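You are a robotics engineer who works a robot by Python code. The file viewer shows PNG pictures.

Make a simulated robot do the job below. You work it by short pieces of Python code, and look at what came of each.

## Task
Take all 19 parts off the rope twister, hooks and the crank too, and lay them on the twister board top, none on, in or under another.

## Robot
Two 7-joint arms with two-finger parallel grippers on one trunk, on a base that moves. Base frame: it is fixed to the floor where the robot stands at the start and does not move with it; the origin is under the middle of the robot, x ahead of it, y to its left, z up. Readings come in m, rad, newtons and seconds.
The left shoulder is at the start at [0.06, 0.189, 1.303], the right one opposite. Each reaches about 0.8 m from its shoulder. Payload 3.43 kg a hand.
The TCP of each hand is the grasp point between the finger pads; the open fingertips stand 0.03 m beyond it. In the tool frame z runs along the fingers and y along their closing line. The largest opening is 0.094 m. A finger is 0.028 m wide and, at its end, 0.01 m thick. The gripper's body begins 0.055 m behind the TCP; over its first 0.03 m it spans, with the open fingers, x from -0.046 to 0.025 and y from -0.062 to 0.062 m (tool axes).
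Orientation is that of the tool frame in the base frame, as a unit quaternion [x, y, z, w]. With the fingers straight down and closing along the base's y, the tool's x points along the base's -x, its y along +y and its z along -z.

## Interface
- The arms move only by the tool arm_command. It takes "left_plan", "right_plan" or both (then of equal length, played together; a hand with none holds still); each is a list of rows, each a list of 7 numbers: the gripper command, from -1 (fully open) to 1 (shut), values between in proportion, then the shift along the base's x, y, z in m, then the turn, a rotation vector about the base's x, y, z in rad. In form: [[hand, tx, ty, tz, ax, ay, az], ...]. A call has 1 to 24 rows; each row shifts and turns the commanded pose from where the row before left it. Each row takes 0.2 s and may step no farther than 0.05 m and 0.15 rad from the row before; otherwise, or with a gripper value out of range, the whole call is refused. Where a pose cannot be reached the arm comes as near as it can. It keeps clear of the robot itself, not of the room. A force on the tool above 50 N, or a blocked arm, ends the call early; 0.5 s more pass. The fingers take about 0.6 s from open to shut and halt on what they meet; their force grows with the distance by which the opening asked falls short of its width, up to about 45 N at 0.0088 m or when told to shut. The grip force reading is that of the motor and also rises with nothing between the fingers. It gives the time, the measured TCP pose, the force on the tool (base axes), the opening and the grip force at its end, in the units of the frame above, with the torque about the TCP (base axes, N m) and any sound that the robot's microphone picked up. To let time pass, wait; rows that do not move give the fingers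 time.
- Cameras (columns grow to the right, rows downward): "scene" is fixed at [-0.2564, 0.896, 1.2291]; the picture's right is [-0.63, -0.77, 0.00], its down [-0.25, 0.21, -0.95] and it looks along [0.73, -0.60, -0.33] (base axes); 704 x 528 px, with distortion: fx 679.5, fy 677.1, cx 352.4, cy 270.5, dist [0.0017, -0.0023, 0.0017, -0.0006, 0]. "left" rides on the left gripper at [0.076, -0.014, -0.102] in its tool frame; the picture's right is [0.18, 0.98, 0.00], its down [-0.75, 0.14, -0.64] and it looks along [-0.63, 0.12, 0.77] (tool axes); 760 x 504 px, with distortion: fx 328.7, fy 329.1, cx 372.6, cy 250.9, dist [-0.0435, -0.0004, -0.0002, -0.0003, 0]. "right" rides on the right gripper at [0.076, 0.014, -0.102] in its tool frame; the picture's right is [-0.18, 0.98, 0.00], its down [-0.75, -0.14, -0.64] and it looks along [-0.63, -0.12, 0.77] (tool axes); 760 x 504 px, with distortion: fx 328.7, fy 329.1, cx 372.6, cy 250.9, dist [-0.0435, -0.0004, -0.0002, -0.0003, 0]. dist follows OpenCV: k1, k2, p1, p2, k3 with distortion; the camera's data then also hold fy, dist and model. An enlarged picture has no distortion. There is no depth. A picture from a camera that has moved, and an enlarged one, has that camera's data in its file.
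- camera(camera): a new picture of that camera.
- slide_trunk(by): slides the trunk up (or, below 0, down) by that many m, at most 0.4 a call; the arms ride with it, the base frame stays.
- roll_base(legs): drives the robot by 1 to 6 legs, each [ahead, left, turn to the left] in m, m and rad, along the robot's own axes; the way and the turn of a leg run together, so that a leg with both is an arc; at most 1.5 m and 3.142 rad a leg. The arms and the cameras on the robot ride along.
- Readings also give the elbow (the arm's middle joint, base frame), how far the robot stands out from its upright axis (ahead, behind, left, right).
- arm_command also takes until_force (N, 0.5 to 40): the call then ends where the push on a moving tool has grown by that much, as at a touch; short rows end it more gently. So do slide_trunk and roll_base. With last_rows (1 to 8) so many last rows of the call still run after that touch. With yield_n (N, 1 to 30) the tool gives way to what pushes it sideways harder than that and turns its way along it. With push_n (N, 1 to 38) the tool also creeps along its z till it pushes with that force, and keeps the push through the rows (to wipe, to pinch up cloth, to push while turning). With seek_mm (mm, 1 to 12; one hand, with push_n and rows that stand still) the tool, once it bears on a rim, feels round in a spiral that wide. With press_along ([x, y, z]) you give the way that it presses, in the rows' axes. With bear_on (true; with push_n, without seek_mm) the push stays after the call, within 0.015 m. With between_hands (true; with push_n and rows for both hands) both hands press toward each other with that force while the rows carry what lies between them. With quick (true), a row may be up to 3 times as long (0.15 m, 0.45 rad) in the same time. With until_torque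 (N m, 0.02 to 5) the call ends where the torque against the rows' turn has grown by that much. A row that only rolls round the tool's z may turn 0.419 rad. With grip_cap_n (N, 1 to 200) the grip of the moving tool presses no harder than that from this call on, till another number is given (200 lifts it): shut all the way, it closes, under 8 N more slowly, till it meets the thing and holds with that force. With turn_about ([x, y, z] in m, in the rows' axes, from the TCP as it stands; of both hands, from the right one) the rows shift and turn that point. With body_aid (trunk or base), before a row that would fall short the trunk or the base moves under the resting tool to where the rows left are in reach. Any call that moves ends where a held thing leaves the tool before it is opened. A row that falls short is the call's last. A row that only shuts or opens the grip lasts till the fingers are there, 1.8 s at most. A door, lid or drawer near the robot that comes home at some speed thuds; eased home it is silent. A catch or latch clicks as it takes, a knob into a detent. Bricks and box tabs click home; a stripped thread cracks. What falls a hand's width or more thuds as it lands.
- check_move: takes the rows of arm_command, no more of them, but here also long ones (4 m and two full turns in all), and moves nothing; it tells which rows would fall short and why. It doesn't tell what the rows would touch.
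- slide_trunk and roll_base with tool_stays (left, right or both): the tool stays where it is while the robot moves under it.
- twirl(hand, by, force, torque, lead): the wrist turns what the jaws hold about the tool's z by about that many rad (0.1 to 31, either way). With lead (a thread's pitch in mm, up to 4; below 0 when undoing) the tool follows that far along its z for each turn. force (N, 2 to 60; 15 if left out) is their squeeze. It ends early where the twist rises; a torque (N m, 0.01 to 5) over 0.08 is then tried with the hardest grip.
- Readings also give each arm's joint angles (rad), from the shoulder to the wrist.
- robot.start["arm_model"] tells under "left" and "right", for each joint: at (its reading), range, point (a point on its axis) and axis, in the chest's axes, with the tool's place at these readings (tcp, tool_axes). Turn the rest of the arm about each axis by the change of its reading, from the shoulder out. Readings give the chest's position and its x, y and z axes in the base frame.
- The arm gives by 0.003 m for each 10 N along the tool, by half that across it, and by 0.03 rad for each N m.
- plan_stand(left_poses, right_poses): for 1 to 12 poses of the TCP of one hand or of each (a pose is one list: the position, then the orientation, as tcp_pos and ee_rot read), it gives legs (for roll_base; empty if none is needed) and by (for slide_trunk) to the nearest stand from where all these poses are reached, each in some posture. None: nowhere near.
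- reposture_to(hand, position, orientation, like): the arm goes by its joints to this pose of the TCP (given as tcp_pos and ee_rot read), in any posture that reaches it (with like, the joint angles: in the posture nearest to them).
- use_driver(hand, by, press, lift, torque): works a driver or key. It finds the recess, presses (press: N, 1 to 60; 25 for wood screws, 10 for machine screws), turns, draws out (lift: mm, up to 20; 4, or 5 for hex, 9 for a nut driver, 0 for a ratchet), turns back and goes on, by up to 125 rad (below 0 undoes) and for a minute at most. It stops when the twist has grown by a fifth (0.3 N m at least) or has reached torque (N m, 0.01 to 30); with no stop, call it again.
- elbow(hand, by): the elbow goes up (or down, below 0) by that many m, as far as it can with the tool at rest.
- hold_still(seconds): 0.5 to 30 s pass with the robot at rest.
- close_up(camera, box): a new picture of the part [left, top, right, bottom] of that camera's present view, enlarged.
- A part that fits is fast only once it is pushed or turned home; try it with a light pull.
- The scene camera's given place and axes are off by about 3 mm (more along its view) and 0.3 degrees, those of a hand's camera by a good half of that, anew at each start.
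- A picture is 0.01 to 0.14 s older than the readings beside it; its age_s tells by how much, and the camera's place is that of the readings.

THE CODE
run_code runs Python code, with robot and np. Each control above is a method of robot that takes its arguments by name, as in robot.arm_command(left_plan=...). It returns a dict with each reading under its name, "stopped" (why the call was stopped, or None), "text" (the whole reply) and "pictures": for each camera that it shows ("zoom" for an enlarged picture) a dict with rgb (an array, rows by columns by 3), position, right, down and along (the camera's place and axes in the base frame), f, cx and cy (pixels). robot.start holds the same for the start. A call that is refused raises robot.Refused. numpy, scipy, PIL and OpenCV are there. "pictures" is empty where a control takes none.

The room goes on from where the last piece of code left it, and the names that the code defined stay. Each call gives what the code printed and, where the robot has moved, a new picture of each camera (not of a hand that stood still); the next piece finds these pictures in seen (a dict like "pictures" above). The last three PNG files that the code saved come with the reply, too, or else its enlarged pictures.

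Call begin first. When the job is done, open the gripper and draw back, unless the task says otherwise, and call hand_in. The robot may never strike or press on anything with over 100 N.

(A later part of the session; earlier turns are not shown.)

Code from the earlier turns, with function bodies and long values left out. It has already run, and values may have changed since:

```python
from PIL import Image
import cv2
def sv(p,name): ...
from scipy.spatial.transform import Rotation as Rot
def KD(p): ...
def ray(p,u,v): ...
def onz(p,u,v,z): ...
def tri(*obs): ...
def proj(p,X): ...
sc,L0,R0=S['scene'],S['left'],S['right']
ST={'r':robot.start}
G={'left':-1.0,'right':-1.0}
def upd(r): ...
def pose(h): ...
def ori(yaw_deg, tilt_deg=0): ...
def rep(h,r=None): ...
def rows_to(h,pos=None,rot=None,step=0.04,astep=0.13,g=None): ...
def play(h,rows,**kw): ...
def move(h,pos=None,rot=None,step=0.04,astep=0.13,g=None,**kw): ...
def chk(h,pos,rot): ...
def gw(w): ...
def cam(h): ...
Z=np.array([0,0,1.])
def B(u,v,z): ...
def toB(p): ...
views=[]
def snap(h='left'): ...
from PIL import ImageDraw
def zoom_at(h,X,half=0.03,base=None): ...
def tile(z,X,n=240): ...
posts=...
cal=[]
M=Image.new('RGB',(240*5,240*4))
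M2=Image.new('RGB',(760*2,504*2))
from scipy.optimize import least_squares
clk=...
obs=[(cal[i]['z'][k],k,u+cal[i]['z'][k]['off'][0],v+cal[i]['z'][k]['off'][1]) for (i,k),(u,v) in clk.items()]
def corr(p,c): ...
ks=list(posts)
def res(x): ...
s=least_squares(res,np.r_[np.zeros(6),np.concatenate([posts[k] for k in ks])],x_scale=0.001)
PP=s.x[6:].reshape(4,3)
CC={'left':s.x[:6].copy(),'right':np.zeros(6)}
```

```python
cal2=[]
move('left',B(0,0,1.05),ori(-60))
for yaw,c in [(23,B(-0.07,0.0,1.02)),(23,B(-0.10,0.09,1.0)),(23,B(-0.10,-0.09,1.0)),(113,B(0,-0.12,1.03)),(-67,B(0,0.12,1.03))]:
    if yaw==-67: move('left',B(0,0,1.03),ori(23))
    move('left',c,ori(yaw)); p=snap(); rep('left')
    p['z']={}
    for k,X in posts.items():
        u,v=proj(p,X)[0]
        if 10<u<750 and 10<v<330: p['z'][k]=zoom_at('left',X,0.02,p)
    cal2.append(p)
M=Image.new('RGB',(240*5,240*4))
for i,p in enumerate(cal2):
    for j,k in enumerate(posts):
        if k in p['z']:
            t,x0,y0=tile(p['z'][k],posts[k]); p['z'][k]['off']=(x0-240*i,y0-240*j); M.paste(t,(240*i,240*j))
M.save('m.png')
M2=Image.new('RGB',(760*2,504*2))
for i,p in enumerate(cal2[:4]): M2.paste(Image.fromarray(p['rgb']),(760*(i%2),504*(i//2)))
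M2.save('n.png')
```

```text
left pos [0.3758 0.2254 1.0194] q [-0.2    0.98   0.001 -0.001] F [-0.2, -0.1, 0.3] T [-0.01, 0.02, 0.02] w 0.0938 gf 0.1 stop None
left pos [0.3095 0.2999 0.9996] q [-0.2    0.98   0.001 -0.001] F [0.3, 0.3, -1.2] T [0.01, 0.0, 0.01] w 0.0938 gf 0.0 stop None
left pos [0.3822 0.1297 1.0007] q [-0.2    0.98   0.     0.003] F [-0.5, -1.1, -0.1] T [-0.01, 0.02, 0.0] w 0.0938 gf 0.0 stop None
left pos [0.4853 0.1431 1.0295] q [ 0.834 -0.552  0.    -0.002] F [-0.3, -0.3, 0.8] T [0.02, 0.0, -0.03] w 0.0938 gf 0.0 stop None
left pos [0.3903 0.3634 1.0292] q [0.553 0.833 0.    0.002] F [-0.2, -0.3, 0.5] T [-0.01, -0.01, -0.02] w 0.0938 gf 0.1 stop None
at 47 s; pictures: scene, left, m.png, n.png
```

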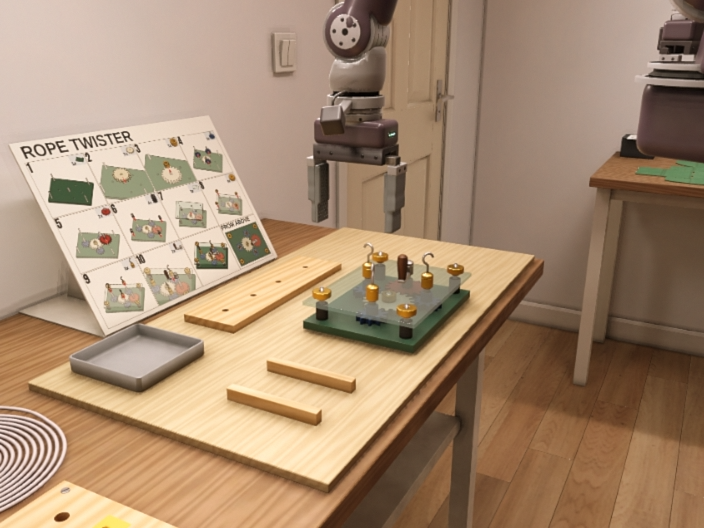

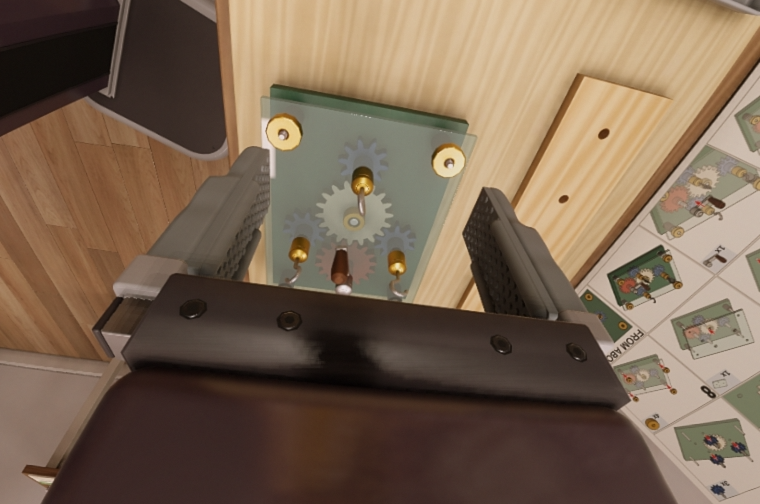

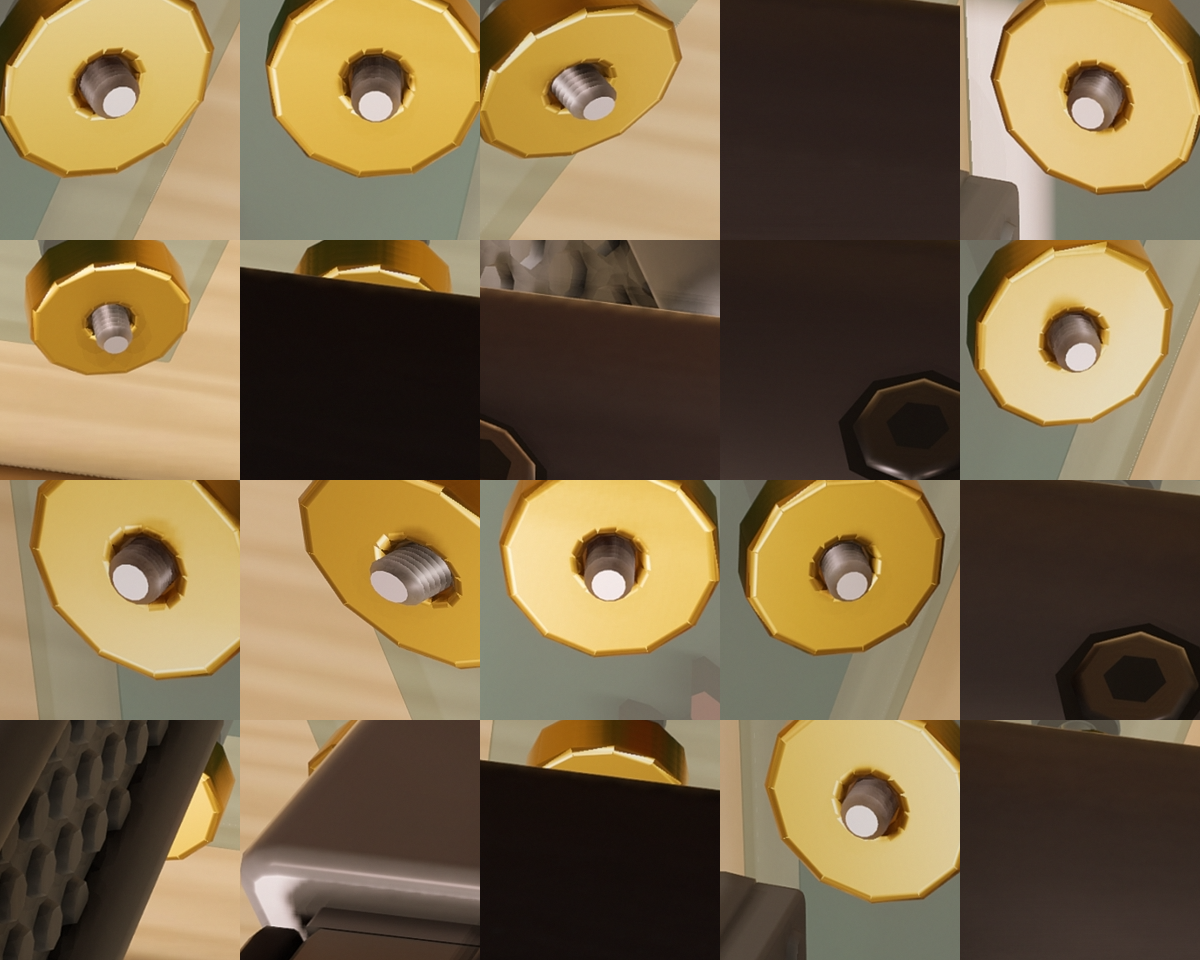

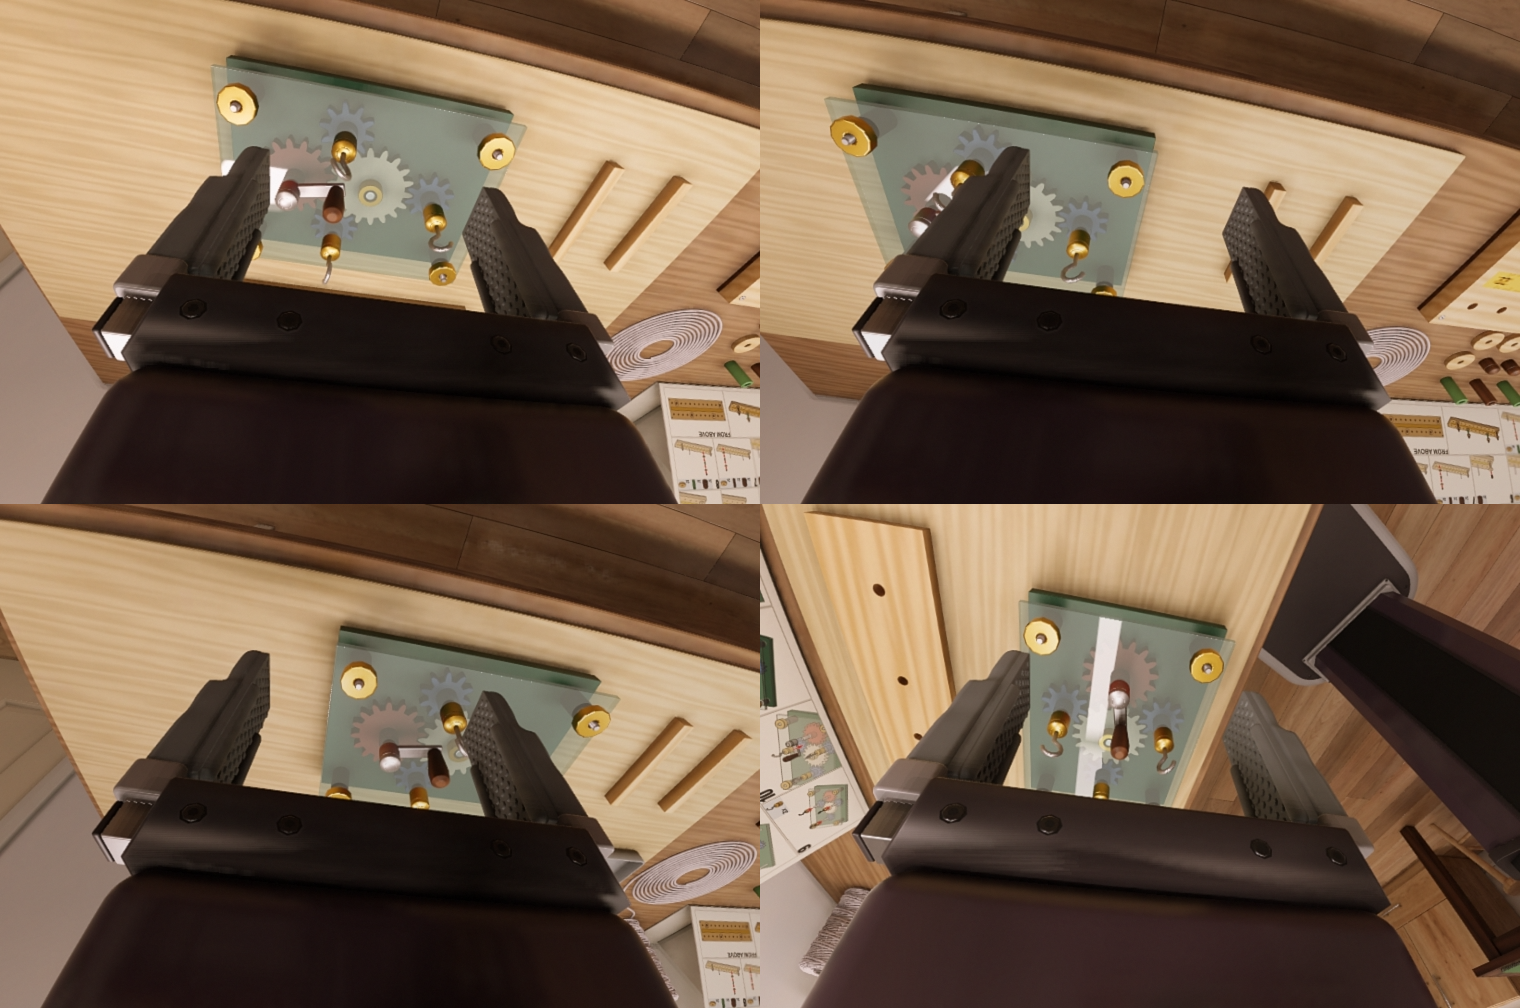

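```python
clk2={(0,'nl'):(119,101),(1,'nl'):(376,106),(2,'nl'):(599,107),(4,'nl'):(1087,112),(0,'fl'):(116,344),(4,'fl'):(1080,357),(0,'nr'):(129,582),(1,'nr'):(389,583),(2,'nr'):(608,585),(3,'nr'):(852,585),(3,'fr'):(861,821)}
obs+=[(cal2[i]['z'][k],k,u+cal2[i]['z'][k]['off'][0],v+cal2[i]['z'][k]['off'][1]) for (i,k),(u,v) in clk2.items()]
s=least_squares(res,np.r_[np.zeros(6),np.concatenate([posts[k] for k in ks])],x_scale=0.001)
print(s.x[:6]); PP=s.x[6:].reshape(4,3); print(PP); print(np.round(np.linalg.norm(s.fun[:3*len(obs)].reshape(-1,3)*0.5,axis=1),2))
print(np.sqrt(np.diag(np.linalg.inv(s.jac.T@s.jac))))
print(np.linalg.norm(PP[0]-PP[1]),np.linalg.norm(PP[2]-PP[3]),np.linalg.norm(PP[0]-PP[2]),np.linalg.norm(PP[1]-PP[3]))
for a,b in [(1,0),(3,2),(0,2),(1,3)]: d=PP[a]-PP[b]; print(np.degrees(np.arctan2(d[1],d[0])))
print(PP.mean(0))
CC['left']=s.x[:6].copy()
YAW=23.15
TH=np.radians(YAW); U=np.array([np.cos(TH),np.sin(TH),0]); V=np.array([-np.sin(TH),np.cos(TH),0]); C0=PP.mean(0)*[1,1,0]
def cc(p,h='left'): return corr(p,CC[h])
a,b,c,d,e=[cc(p) for p in cal2]; A=[cc(p) for p in cal]; v0=cc(views[0])
def T(n,*o):
    x,r=tri(*o); print(n,toB(x),r); return x
T('center post',(a,370,196),(e,353,222),(d,1106-760,743-504),(A[4],365,75),(v0,352,164))
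T('hook left body',(a,434,219),(b,1078-760,243),(e,362,181),(A[4],295,62),(v0,420,174))
T('hook near body',(a,344,148),(c,453,716-504),(e,299,250),(d,1164-760,741-504),(v0,321,97))
T('hook far body',(a,331,247),(e,397,263),(d,1058-760,725-504),(A[4],418,25),(v0,314,220))
T('crank hub top',(a,287,199),(c,389,763-504),(d,1120-760,701-504),(A[4],443,105))
T('crank handle top',(a,333,216),(c,439,780-504),(d,1121-760,755-504),(A[4],398,110),(v0,312,154))
T('plate corner nr',(a,212,65),(b,825-760,98))
T('plate corner nl',(a,526,125),(c,619,697-504),(e,261,96))
T('base corner nr top',(a,227,61),(b,853-760,91),(c,340,631-504))
T('base corner nl top',(a,512,115),(b,1155-760,138),(c,600,681-504),(e,270,88))
T('board corner',(b,1465-760,155),(v0,729,93),(cc(L0),632,-5))
```

```text
[-0.0009  0.      0.0004  0.0019 -0.0009  0.0022]
[[0.342  0.3151 0.8934]
 [0.4617 0.3655 0.8933]
 [0.4163 0.14   0.8934]
 [0.5357 0.1906 0.8935]]
[0.95 1.18 0.9  0.61 0.95 1.25 0.95 0.84 1.02 0.26 1.21 0.07 0.57 0.73
 1.   1.01 0.6  1.01 0.75 0.8  0.7  0.81 1.2 ]
[0.0007 0.0014 0.0016 0.0022 0.0022 0.0014 0.0002 0.0002 0.002  0.0003
 0.0003 0.0021 0.0003 0.0003 0.002  0.0003 0.0004 0.0021]
0.12994494917298022 0.12965887856683236 0.1902253921031599 0.18992322259205965
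22.826892086882523
22.96014141361352
113.0026024345208
112.91647652317872
[0.4389 0.2528 0.8934]
center post [-0.0001  0.0098  0.8667] [0.0004, 0.0017, 0.0024, 0.0003, 0.0007]
hook left body [-0.0006  0.0662  0.887 ] [0.001, 0.0007, 0.0007, 0.0006, 0.0007]
hook near body [-0.0497 -0.0182  0.8876] [0.0008, 0.0005, 0.0008, 0.0003, 0.0009]
hook far body [ 0.0478 -0.0184  0.8867] [0.0005, 0.0004, 0.0008, 0.0006, 0.0004]
crank hub top [-0.0009 -0.0576  0.8948] [0.0012, 0.0013, 0.0017, 0.0017]
crank handle top [-0.0082 -0.0196  0.9173] [0.0002, 0.001, 0.0019, 0.0014, 0.0006]
plate corner nr [-0.0857 -0.1144  0.8731] [0.0002, 0.0002]
plate corner nl [-0.0853  0.1151  0.8728] [0.0009, 0.0009, 0.0003]
base corner nr top [-0.0837 -0.1138  0.8455] [0.0002, 0.0008, 0.0007]
base corner nl top [-0.0847  0.1144  0.8455] [0.001, 0.001, 0.0005, 0.0006]
board corner [-0.1062  0.3778  0.8507] [0.0167, 0.0081, 0.0242]
at 47 s; pictures: none, as the robot has not moved
```

```python
YAW=22.93
TH=np.radians(YAW); U=np.array([np.cos(TH),np.sin(TH),0]); V=np.array([-np.sin(TH),np.cos(TH),0])
move('left',B(-0.03,0.175,1.0),ori(YAW+90),g=1)
move('left',B(-0.03,0.175,0.885)); rep('left')
r=play('left',[[1,0,0,-0.002,0,0,0]]*18,until_force=3); rep('left'); print(r['text'])
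zb=robot.close_up(camera='scene',box=[270,220,480,380])['pictures']['zoom']; sv(zb,'a.png')
```

```text
left pos [0.3431 0.4029 0.8838] q [ 0.953  0.303 -0.001 -0.008] F [-0.2, -0.2, -0.2] T [-0.03, -0.02, -0.03] w 0.0 gf 30.7 stop None
STOP stopped in row 13 (left hand): the force on the tool changed by as much as was asked; the commanded pose now lies on the row's line, as far along as the tool got
left pos [0.3437 0.4011 0.8618] q [ 0.953  0.303 -0.001 -0.008] F [-0.1, 0.3, 1.5] T [0.0, 0.01, 0.01] w 0.0 gf 31.3 stop stopped in row 13 (left hand): the force on the tool changed by as much as was asked; the commanded pose now lies on the row's line, as far along as the tool got
time: 55.5
left_tcp_pos: [0.3437, 0.4011, 0.8618]
left_ee_rot: [0.953, 0.303, -0.001, -0.008]
left_ft_force: [-0.1, 0.3, 1.5]
left_wrist_torque: [0.0, 0.01, 0.01]
left_grip_width: 0.0
left_grasp_force: 31.3
left_joint angles: [0.637, 1.192, 0.354, 1.552, -0.417, 0.038, -2.745]
left_elbow: [0.3083, 0.3711, 1.3388]
right_tcp_pos: [0.2797, -0.2199, 1.151]
right_ee_rot: [0.0, 1.0, 0.001, -0.001]
right_ft_force: [-0.2, 0.2, 0.0]
right_wrist_torque: [-0.03, 0.0, -0.01]
right_grip_width: 0.0938
right_grasp_force: 0.0
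right_joint angles: [0.152, -0.134, 0.611, 2.262, 0.007, 0.403, -0.159]
right_elbow: [0.1426, -0.2006, 1.5891]
left joints allow a turn about the tool's z of: [2.269, -6.109]
trunk travel left (down, up): [-0.881, 0.109]
robot x, y, heading: [-0.0026, 0.0001, -0.001]
stands out: [0.424, 0.23, 0.483, 0.283]
chest position: [0.0012, -0.0002, 1.3085]
chest axes: [[1.0, 0.0, -0.001], [0.0, 1.0, -0.0007], [0.001, 0.0007, 1.0]]
stopped in row 13 (left hand): the force on the tool changed by as much as was asked; the commanded pose now lies on the row's line, as far along as the tool got
at 55 s; pictures: scene, left, a.png
```

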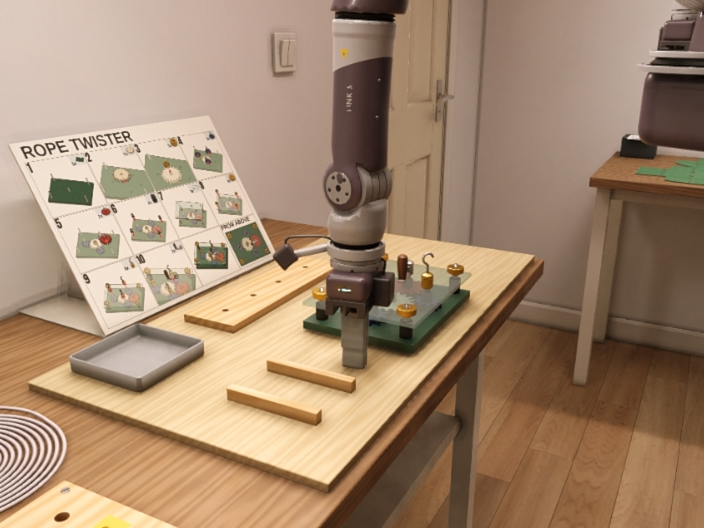

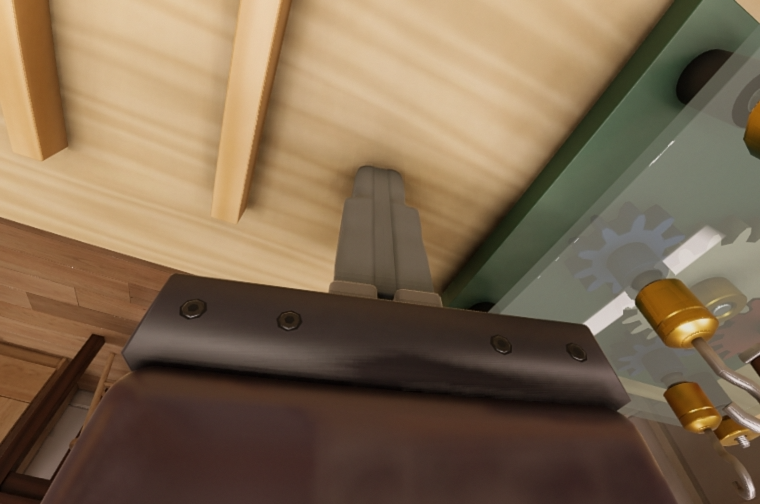

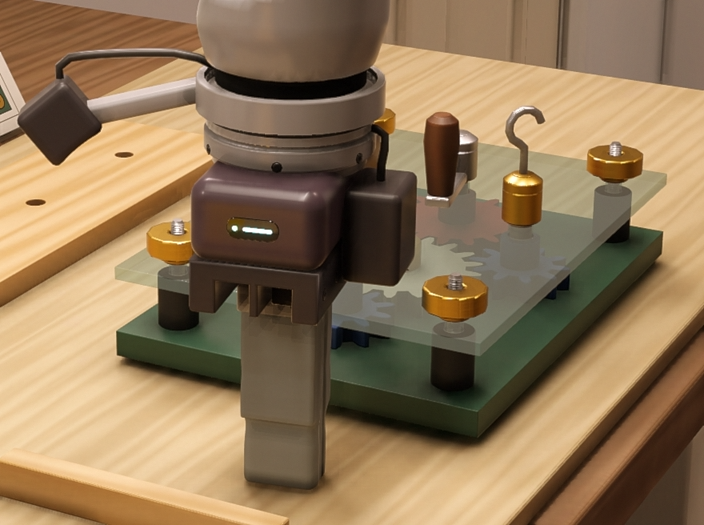

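```python
ZB=0.832
def yaw_of(h):
    p,R=pose(h); x=-R.apply([1,0,0]); y=np.degrees(np.arctan2(x[1],x[0]))
    j=ST['r'][h+'_joint angles']; est=np.degrees(j[0]+j[4]+j[6])*(1 if h=='left' else -1)
    if h=='right': est=np.degrees(-j[0]-j[4]-j[6])
    return y+360*round((est-y)/360)
def mv(h,pos=None,yaw=None,step=0.04,g=None,astep=0.14,**kw):
    # fingers-down move with an explicit (unwrapped) heading
    p,R=pose(h); y0=yaw_of(h); yaw=y0 if yaw is None else yaw
    d=np.zeros(3) if pos is None else np.array(pos,float)-p
    n=max(1,int(np.ceil(np.linalg.norm(d)/step)),int(np.ceil(abs(np.radians(yaw-y0))/astep)))
    g=G[h] if g is None else g
    rows=[];Rp=R
    for i in range(1,n+1):
        Rn=ori(y0+(yaw-y0)*i/n); w=(Rn*Rp.inv()).as_rotvec()
        if np.linalg.norm(w)>0.149: w*=0.149/np.linalg.norm(w)
        Rp=Rot.from_rotvec(w)*Rp; rows.append([g,*(d/n),*w])
    return play(h,rows,**kw)
def st(h='left'):
    r=ST['r'];p,R=pose(h); z=R.apply([0,0,1])
    print(h,'B',toB(p),'yaw %.1f tilt %.2f'%(yaw_of(h),np.degrees(np.arccos(-z[2]))),'F',r[h+'_ft_force'],'T',r[h+'_wrist_torque'],'w',r[h+'_grip_width'],'gf',r[h+'_grasp_force'],[l for l in r['text'].split('\n') if 'sound' in l or 'short' in l])
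print(yaw_of('left'))
play('left',[[1,0,0,0.03,0,0,0]]*5); st()
mv('left',B(-0.02,0.0,1.0),YAW,g=-1); st(); print(ST['r']['left_joint angles'])
mv('left',B(-0.05,0.0,0.98),YAW,g=-1); st()
p=snap()
z=zoom_at('left',B(0,-0.03,0.895),0.035,p); sv(z,'a.png')
z=zoom_at('left',B(0,0.066,0.895),0.035,p); sv(z,'b.png')
z=robot.close_up(camera='scene',box=[340,235,457,323])['pictures']['zoom']; sv(z,'c.png'); zs=z
```

```text
-144.7259049730886
left B [-0.0303  0.1759  0.9983] yaw -144.6 tilt 1.15 F [-0.2, -0.9, 0.2] T [-0.02, -0.01, 0.02] w 0.0 gf 31.4 ['left hand out of reach, approached as far as the arm can: row 5 (row 5: joint 7 at its end (1 is at the shoulder); short by 0.013 m and 0.0 rad)']
left B [-0.0195 -0.0015  0.9995] yaw 23.1 tilt 0.32 F [-0.5, 0.5, 0.0] T [-0.02, -0.01, 0.02] w 0.0935 gf 0.1 []
[0.154, 0.937, 0.045, 1.977, -0.012, 0.176, 0.26]
left B [-0.0511  0.0017  0.9827] yaw 22.8 tilt 0.26 F [-0.1, -0.3, 0.2] T [0.01, -0.03, 0.03] w 0.0935 gf 0.1 []
at 63 s; pictures: scene, left, a.png, b.png, c.png
```

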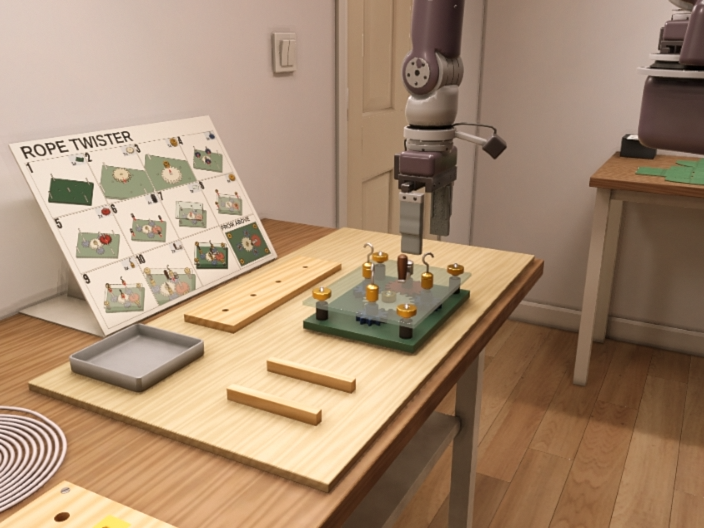

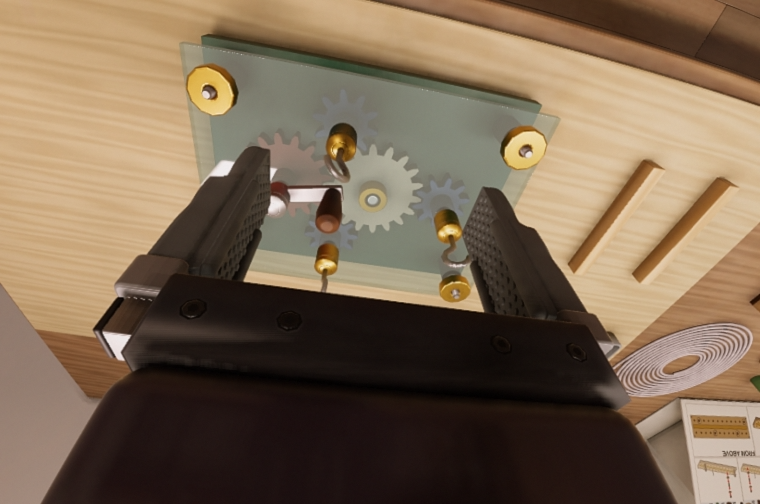

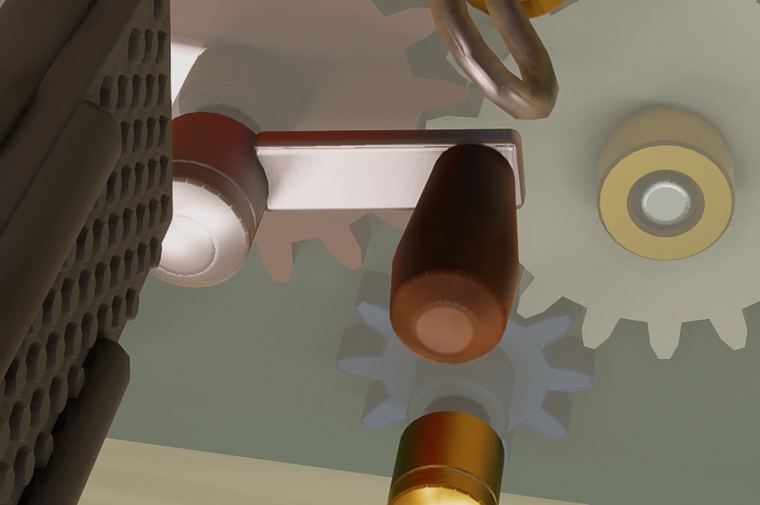

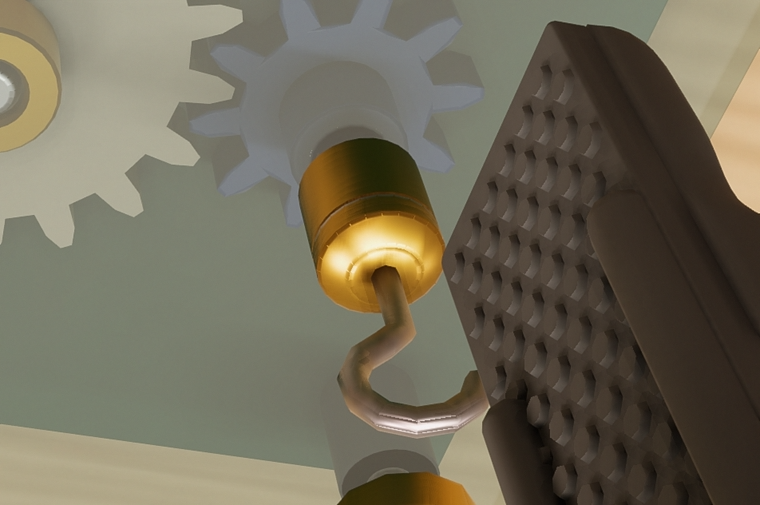

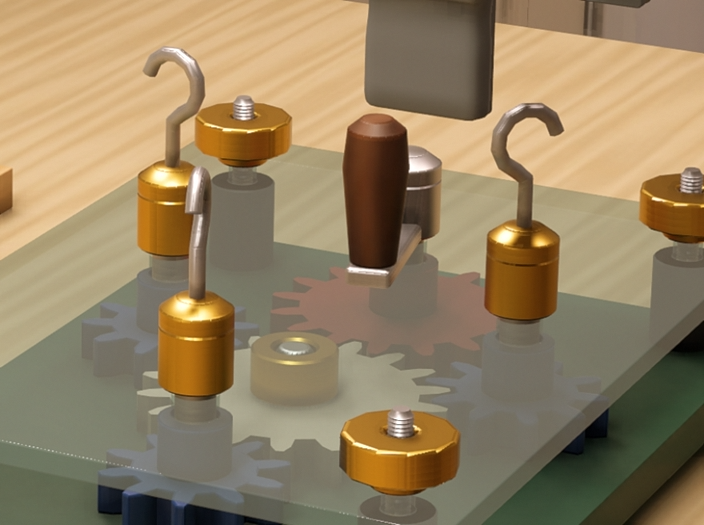

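```python
def fine(h,pos,yaw,tol=0.0006,n=3):
    for i in range(n):
        p,R=pose(h)
        if np.linalg.norm(p-pos)<tol and (ori(yaw)*R.inv()).magnitude()<0.006: break
        mv(h,pos,yaw)
def goto(h,u,v,z,yaw,w=None,safe=0.99):
    g=None if w is None else gw(w)
    p,R=pose(h)
    if p[2]<safe-0.005: mv(h,[p[0],p[1],safe],step=0.03)
    mv(h,B(u,v,max(safe,z)),yaw,g=g)
    if z<safe: mv(h,B(u,v,z),yaw,step=0.025)
    fine(h,B(u,v,z),yaw)
def down_to(h,u,v,z,yaw,f=4,step=0.005):
    r=mv(h,B(u,v,z),yaw,step=step,until_force=f); return r['stopped']
def grip(h,cap=None,g=1):
    kw={} if cap is None else {'grip_cap_n':cap}
    play(h,[[g,0,0,0,0,0,0]],**kw)
    return upd(robot.hold_still(seconds=0.5))
def zl(name='a.png',h='left',box=(270,90,490,236)):
    z=robot.close_up(camera=h,box=list(box))['pictures']['zoom']; sv(z,name); return z
def zsn(X,name='b.png',half=0.06):
    z=zoom_at('scene',X,half); sv(z,name); return z
y=YAW-79
goto('left',-0.0003,-0.0575,0.94,y,w=0.034); st()
print(down_to('left',-0.0003,-0.0575,0.910,y)); st()
zl(); zsn(B(0,-0.05,0.89))
```

```text
left B [-0.0018 -0.0568  0.9406] yaw -55.9 tilt 0.11 F [0.1, 0.3, -0.1] T [-0.01, 0.0, 0.02] w 0.0343 gf 0.1 []
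None
left B [ 0.0009 -0.0558  0.9101] yaw -56.5 tilt 0.47 F [0.1, -0.1, 0.5] T [0.02, -0.01, -0.01] w 0.0343 gf 0.0 []
at 70 s; pictures: scene, left, a.png, b.png
```

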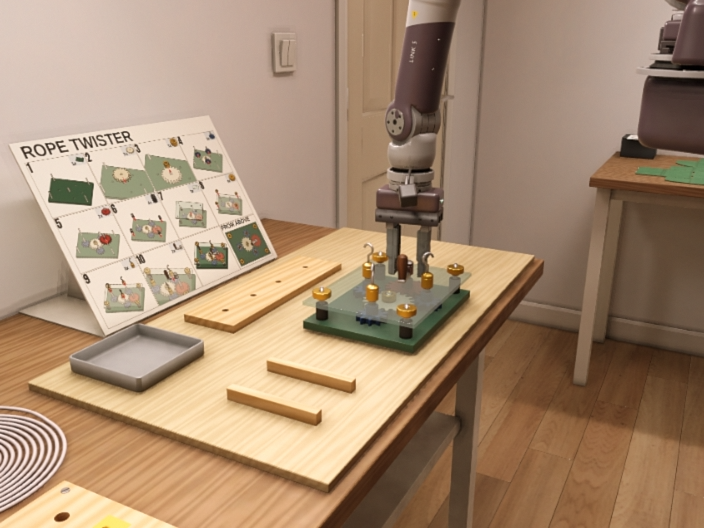

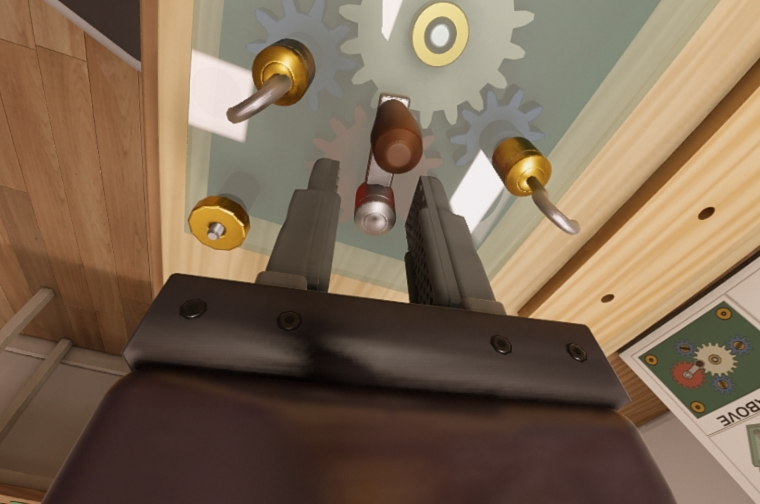

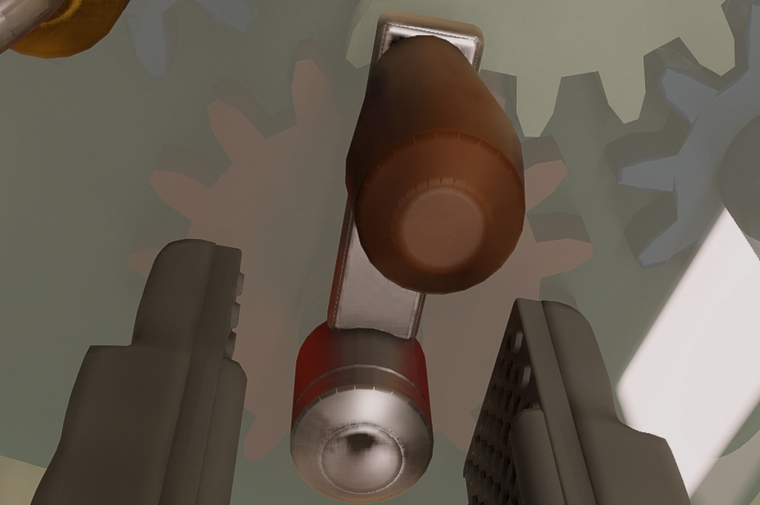

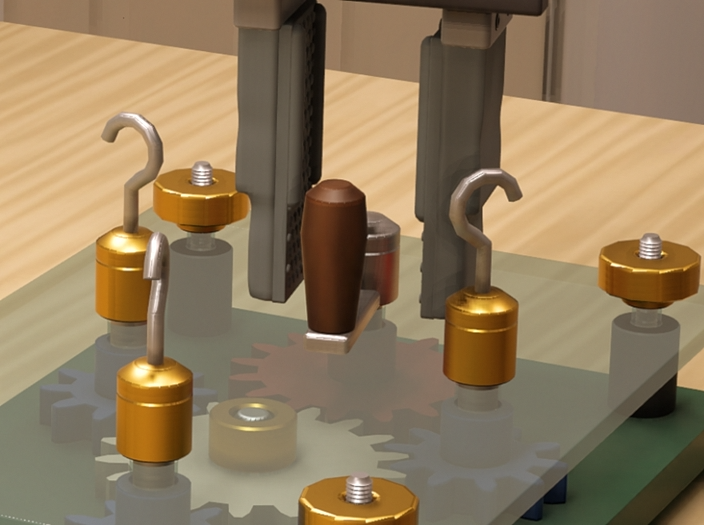

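```python
def meas(h):
    r=ST['r']; return np.array(r[h+'_tcp_pos'],float),Rot.from_quat(r[h+'_ee_rot'])
EST={h:meas(h) for h in ('left','right')}
def pose(h): return EST[h][0].copy(),EST[h][1]
def resync(h=None):
    for k in ([h] if h else ['left','right']): EST[k]=meas(k)
def fuse(h,rows,r,k=0.3):
    p,R=EST[h]; tot=np.zeros(3)
    for row in rows:
        p=p+np.array(row[1:4]); tot+=row[1:4]; R=Rot.from_rotvec(row[4:7])*R
    pm,Rm=meas(h); e=pm-p; w=(Rm*R.inv()).as_rotvec()
    if r['stopped'] and np.linalg.norm(tot)>1e-6:
        t=tot/np.linalg.norm(tot); p=p+t*(e@t); e=pm-p
    if np.linalg.norm(e)>0.004 or np.linalg.norm(w)>0.02: EST[h]=(pm,Rm); print('resync',h,e,w)
    else: EST[h]=(p+k*e,Rot.from_rotvec(k*w)*R)
def play(h,rows,**kw):
    rows=[[float(x) for x in r] for r in rows]
    for i in range(0,len(rows),24):
        r=upd(robot.arm_command(**{h+'_plan':rows[i:i+24]},**kw)); fuse(h,rows[i:i+24],r)
        if 'out of reach' in r['text'] or 'sound' in r['text'] or 'heard' in r['text']: print([l for l in r['text'].split('\n') if 'reach' in l or 'sound' in l or 'heard' in l])
        if r['stopped']: print('STOP',r['stopped'][:90]); break
    G[h]=rows[-1][0]
    return r
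def goto(h,u,v,z,yaw,w=None,safe=0.99):
    g=None if w is None else gw(w)
    p,R=pose(h)
    if p[2]<safe-0.005: mv(h,[p[0],p[1],safe],step=0.03)
    mv(h,B(u,v,max(safe,z)),yaw,g=g)
    if z<safe: mv(h,B(u,v,z),yaw,step=0.025)
    mv(h,B(u,v,z),yaw)
def Ft(h):
    r=ST['r']; R=pose(h)[1]; return R.inv().apply(r[h+'_ft_force']),R.inv().apply(r[h+'_wrist_torque'])
r=grip('left',cap=20); st(); print(Ft('left')); print(r['text'])
```

```text
left B [ 0.0009 -0.0558  0.91  ] yaw -56.4 tilt 0.43 F [-0.4, 1.7, -1.2] T [0.07, 0.01, 0.01] w 0.0173 gf 17.7 []
(array([1.6288, 0.6099, 1.2104]), array([-0.0303,  0.0638, -0.0104]))
time: 72.0
left_tcp_pos: [0.4613, 0.2017, 0.9098]
left_ee_rot: [0.472, 0.882, 0.0, -0.003]
left_ft_force: [-0.4, 1.7, -1.2]
left_mean force: [-0.64, 1.67, -0.24]
left_wrist_torque: [0.07, 0.01, 0.01]
left_grip_width: 0.0173
left_grasp_force: 17.7
left_joint angles: [0.028, 1.211, 0.077, 1.646, -0.016, 0.213, -0.997]
left_elbow: [0.369, 0.1951, 1.3757]
right_tcp_pos: [0.2789, -0.2214, 1.1509]
right_ee_rot: [0.0, 1.0, 0.001, -0.001]
right_ft_force: [0.8, -0.5, 0.6]
right_mean force: [-0.36, 0.05, 0.29]
right_wrist_torque: [-0.01, -0.02, 0.01]
right_grip_width: 0.0938
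right_grasp_force: 0.1
right_joint angles: [0.152, -0.185, 0.661, 2.231, 0.007, 0.436, -0.159]
right_elbow: [0.1328, -0.1971, 1.5855]
trunk travel left (down, up): [-0.878, 0.112]
robot x, y, heading: [-0.0026, 0.0001, -0.001]
stands out: [0.516, 0.23, 0.282, 0.284]
chest position: [0.0018, -0.0002, 1.3055]
chest axes: [[1.0, 0.0001, -0.0014], [-0.0001, 1.0, -0.0003], [0.0014, 0.0003, 1.0]]
at 72 s; pictures: scene, left
```

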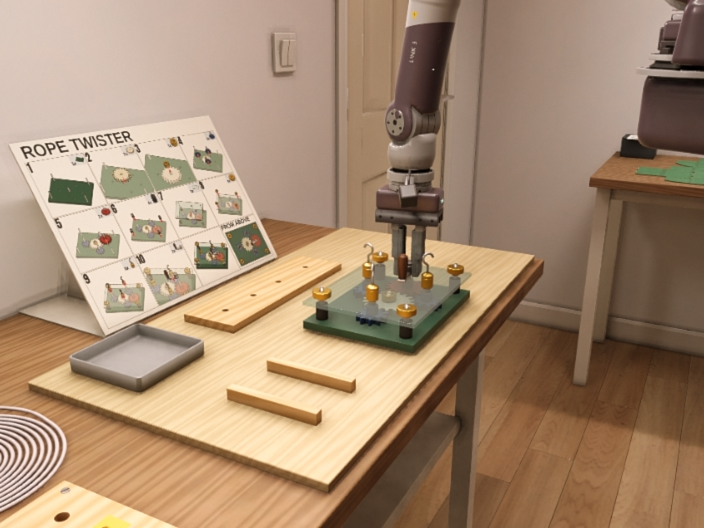

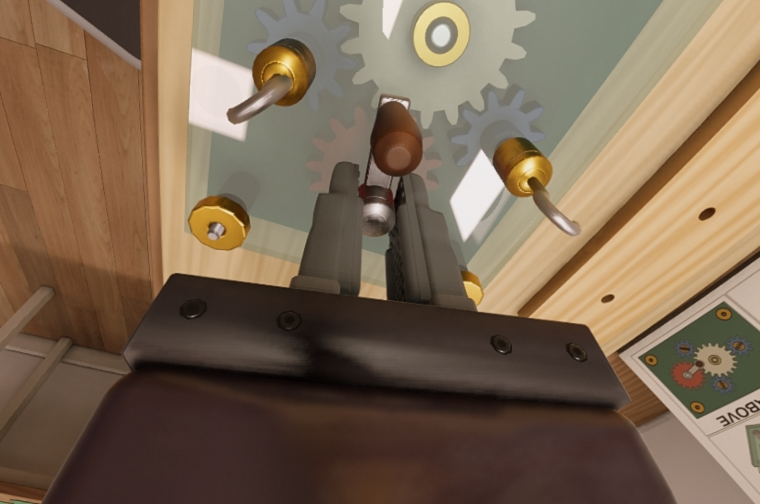

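```python
def pull(h,dz,n,fmax=15,show=True):
    for i in range(n):
        r=play(h,[[G[h],0,0,dz,0,0,0],[G[h],0,0,0,0,0,0],[G[h],0,0,0,0,0,0]])
        F=np.array(r.get(h+'_mean force',r[h+'_ft_force']))
        if show: print('z %.4f'%pose(h)[0][2],F,r[h+'_wrist_torque'],r[h+'_grip_width'])
        if r['stopped'] or np.linalg.norm(F)>fmax: return False
    return True
grip('left',cap=40); st()
pull('left',0.001,8)
zsn(B(0,-0.03,0.88),half=0.07)
```

```text
left B [ 0.0008 -0.0558  0.9099] yaw -56.4 tilt 0.40 F [1.6, 1.6, 0.3] T [0.01, -0.05, 0.03] w 0.0172 gf 37.1 []
z 0.9108 [ 1.35  0.25 -0.18] [0.04, -0.11, 0.0] 0.0172
z 0.9113 [ 1.64  0.59 -1.24] [0.02, -0.12, 0.02] 0.0172
z 0.9118 [ 1.7   0.19 -4.95] [-0.01, -0.09, 0.03] 0.0172
z 0.9121 [ 1.56 -0.23 -7.69] [-0.02, -0.13, 0.0] 0.0172
['heard: pop']
z 0.9132 [-0.13  0.4  -0.44] [-0.01, 0.01, -0.03] 0.0172
z 0.9142 [-0.47 -0.27 -0.52] [-0.01, 0.01, 0.03] 0.0172
z 0.9159 [-0.24  0.35 -0.58] [0.02, -0.01, -0.01] 0.0172
z 0.9168 [ 0.01  0.38 -0.4 ] [-0.01, 0.02, 0.0] 0.0172
at 79 s; pictures: scene, left, b.png
```

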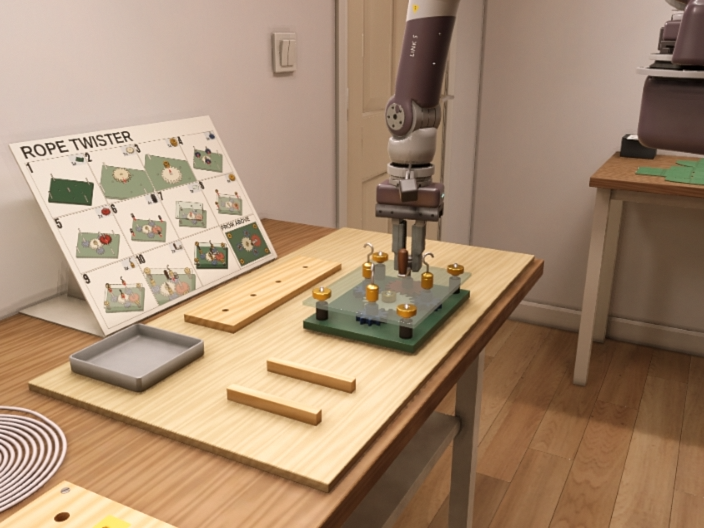

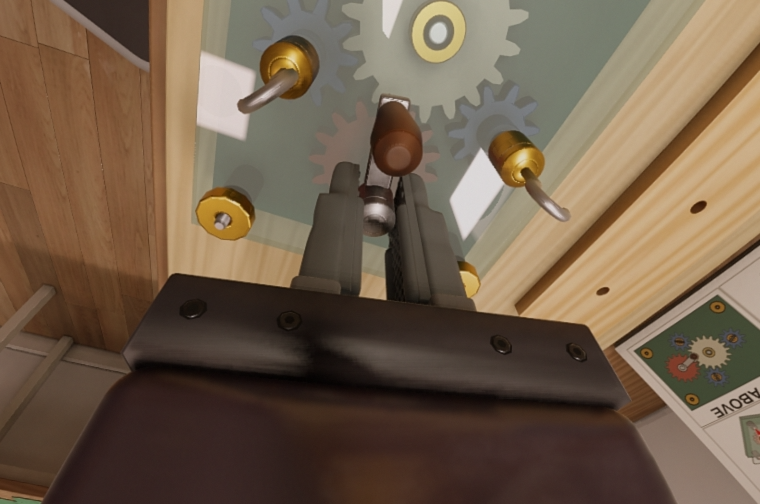

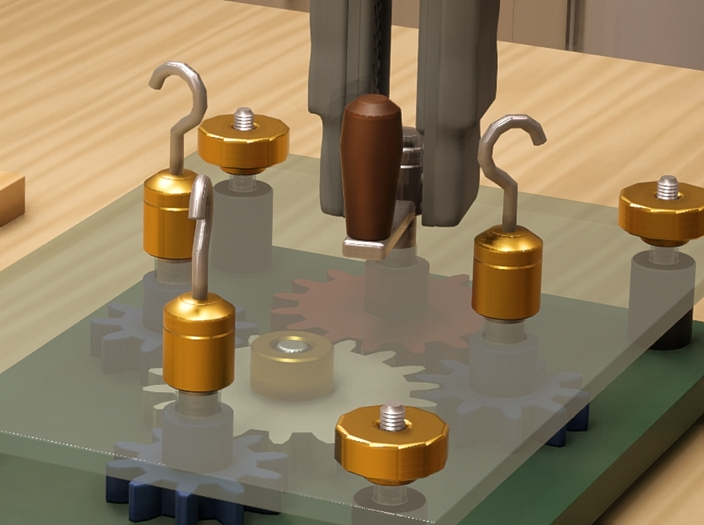

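```python
play('left',[[1,0,0,0.004,0,0,0]]*6,until_force=6); st()
goto('left',-0.035,0.372,0.93,YAW,safe=0.99); st()
p=cc(snap())
print([toB(onz(p,*uv,ZB)) for uv in [(380,100)]])
def overlay(p,pts,name='a.png'):
    im=Image.fromarray(p['rgb']); d=ImageDraw.Draw(im)
    for u,v in proj(p,pts): d.ellipse([u-2,v-2,u+2,v+2],fill=(255,0,0))
    im.save(name)
overlay(p,[B(u,v,ZB) for u in np.arange(-0.125,0.13,0.025) for v in (0.25,0.32,0.372,0.41)])
```

```text
left B [ 0.0002 -0.0567  0.9412] yaw -56.3 tilt 0.41 F [-0.3, -0.3, -0.4] T [-0.03, -0.02, 0.02] w 0.0172 gf 36.6 []
left B [-0.0349  0.3723  0.93  ] yaw 22.9 tilt 0.08 F [0.3, -0.2, -0.4] T [-0.03, 0.0, 0.03] w 0.0172 gf 37.4 []
[array([-0.0599,  0.371 ,  0.832 ])]
at 87 s; pictures: scene, left, a.png
```

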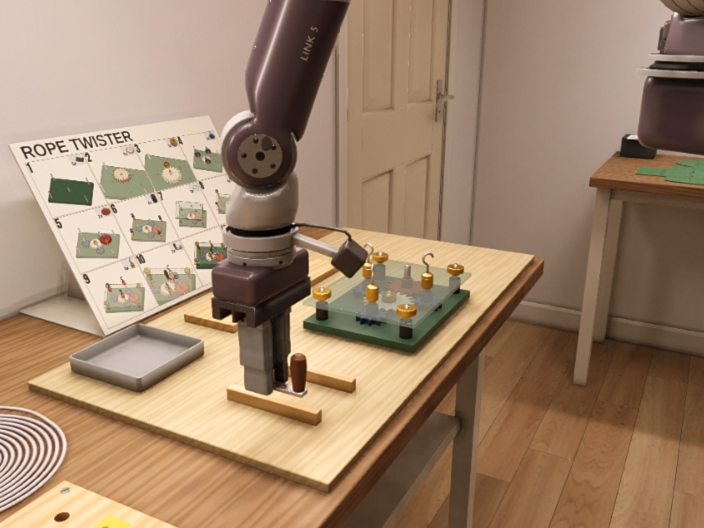

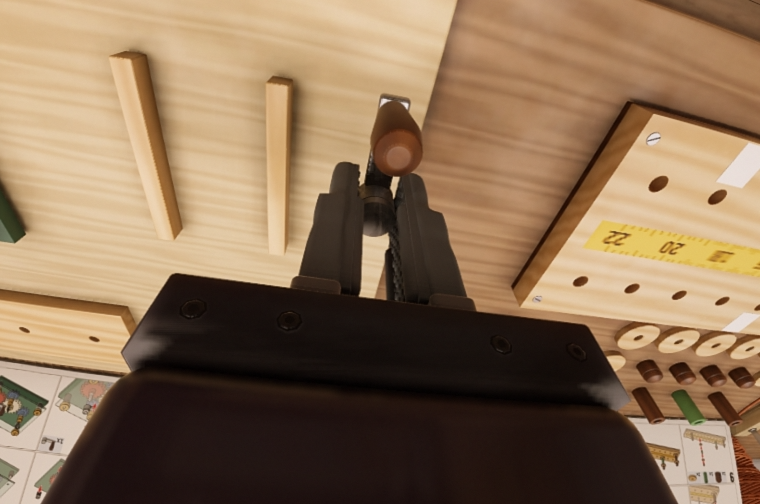

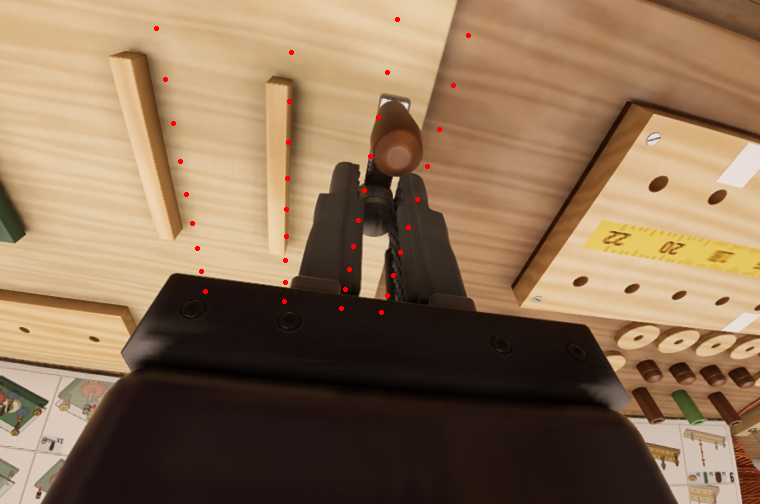

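```python
def setdown(h,u,v,zc,yaw,wopen,f=2.5,up=0.99):
    mv(h,B(u,v,zc+0.008),yaw,step=0.02)
    r=play(h,[[G[h],0,0,-0.001,0,0,0]]*14,until_force=f); st(h)
    if not r['stopped']: print('NO TOUCH'); return False
    play(h,[[gw(wopen),0,0,0,0,0,0]]*3); st(h)
    play(h,[[G[h],0,0,0.01,0,0,0]]*5)
    p,R=pose(h); mv(h,[p[0],p[1],up])
    return True
mv('left',B(-0.04,0.362,0.92),YAW)
setdown('left',-0.04,0.362,0.865,YAW,0.028)
zsn(B(-0.04,0.36,0.85),half=0.06)
```

```text
STOP stopped in row 14 (left hand): the force on the tool changed by as much as was asked; the 
left B [-0.0399  0.3625  0.8627] yaw 23.0 tilt 0.15 F [-0.3, -0.1, 0.7] T [-0.01, 0.05, -0.01] w 0.0172 gf 36.6 []
left B [-0.0399  0.3628  0.8628] yaw 23.0 tilt 0.18 F [-0.2, -0.3, -0.4] T [-0.03, -0.03, 0.0] w 0.0282 gf 0.0 []
at 95 s; pictures: scene, left, b.png
```

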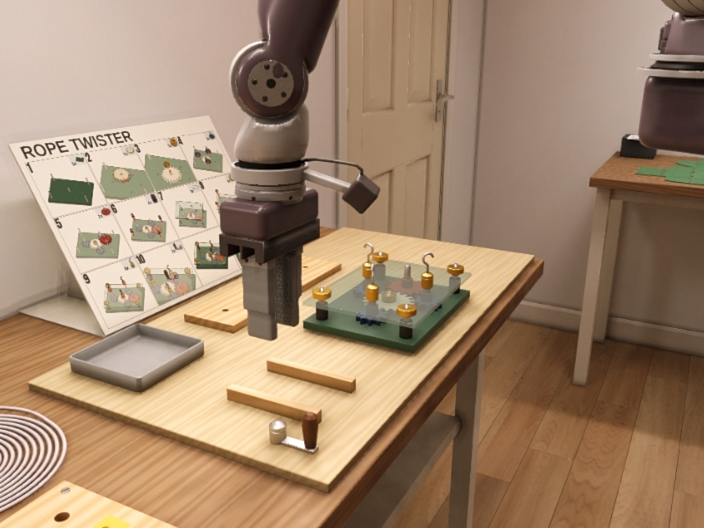

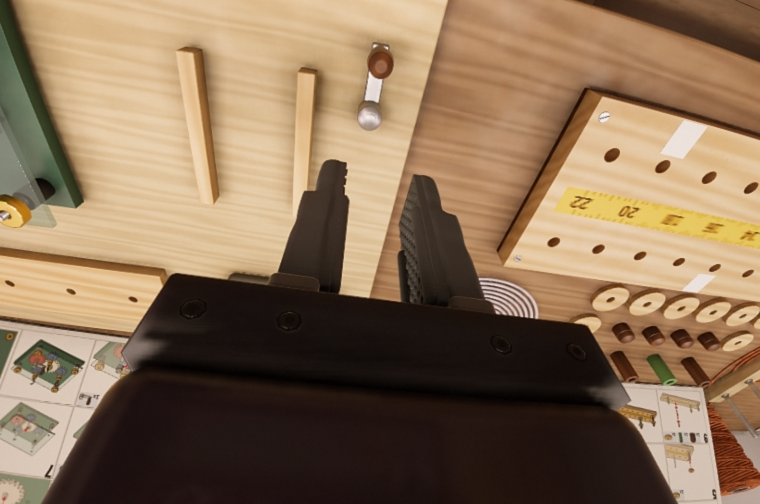

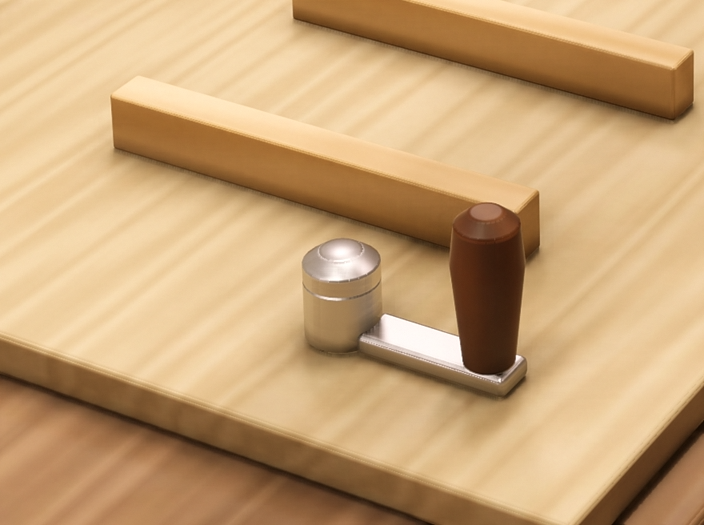

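```python
HK={'L':(-0.0003,0.066),'N':(-0.049,-0.018),'F':(0.048,-0.018)}
def ortho(p,u0,v0,z,half=0.03,n=400):
    # top view in board axes: image up = +u, image left = +v
    a=np.linspace(half,-half,n); uu,vv=np.meshgrid(a,a,indexing='ij')
    X=C0+U*(u0+uu[...,None])+V*(v0+vv[...,None])+Z*z
    m=proj(p,X.reshape(-1,3)).reshape(n,n,2).astype(np.float32)
    im=Image.fromarray(cv2.remap(p['rgb'],m[...,0],m[...,1],cv2.INTER_LINEAR)); d=ImageDraw.Draw(im)
    d.line([n/2-8,n/2,n/2+8,n/2],fill=(255,0,0)); d.line([n/2,n/2-8,n/2,n/2+8],fill=(255,0,0))
    return im
M=Image.new('RGB',(1200,400))
for i,(k,(u,v)) in enumerate(HK.items()):
    goto('left',u+0.035,v,1.03,YAW,w=0.094); p=snap()
    z=cc(zoom_at('left',B(u,v,0.91),0.03,p)); M.paste(ortho(z,u,v,0.918,0.025),(400*i,0))
M.save('a.png')
```

```text
at 103 s; pictures: scene, left, a.png
```

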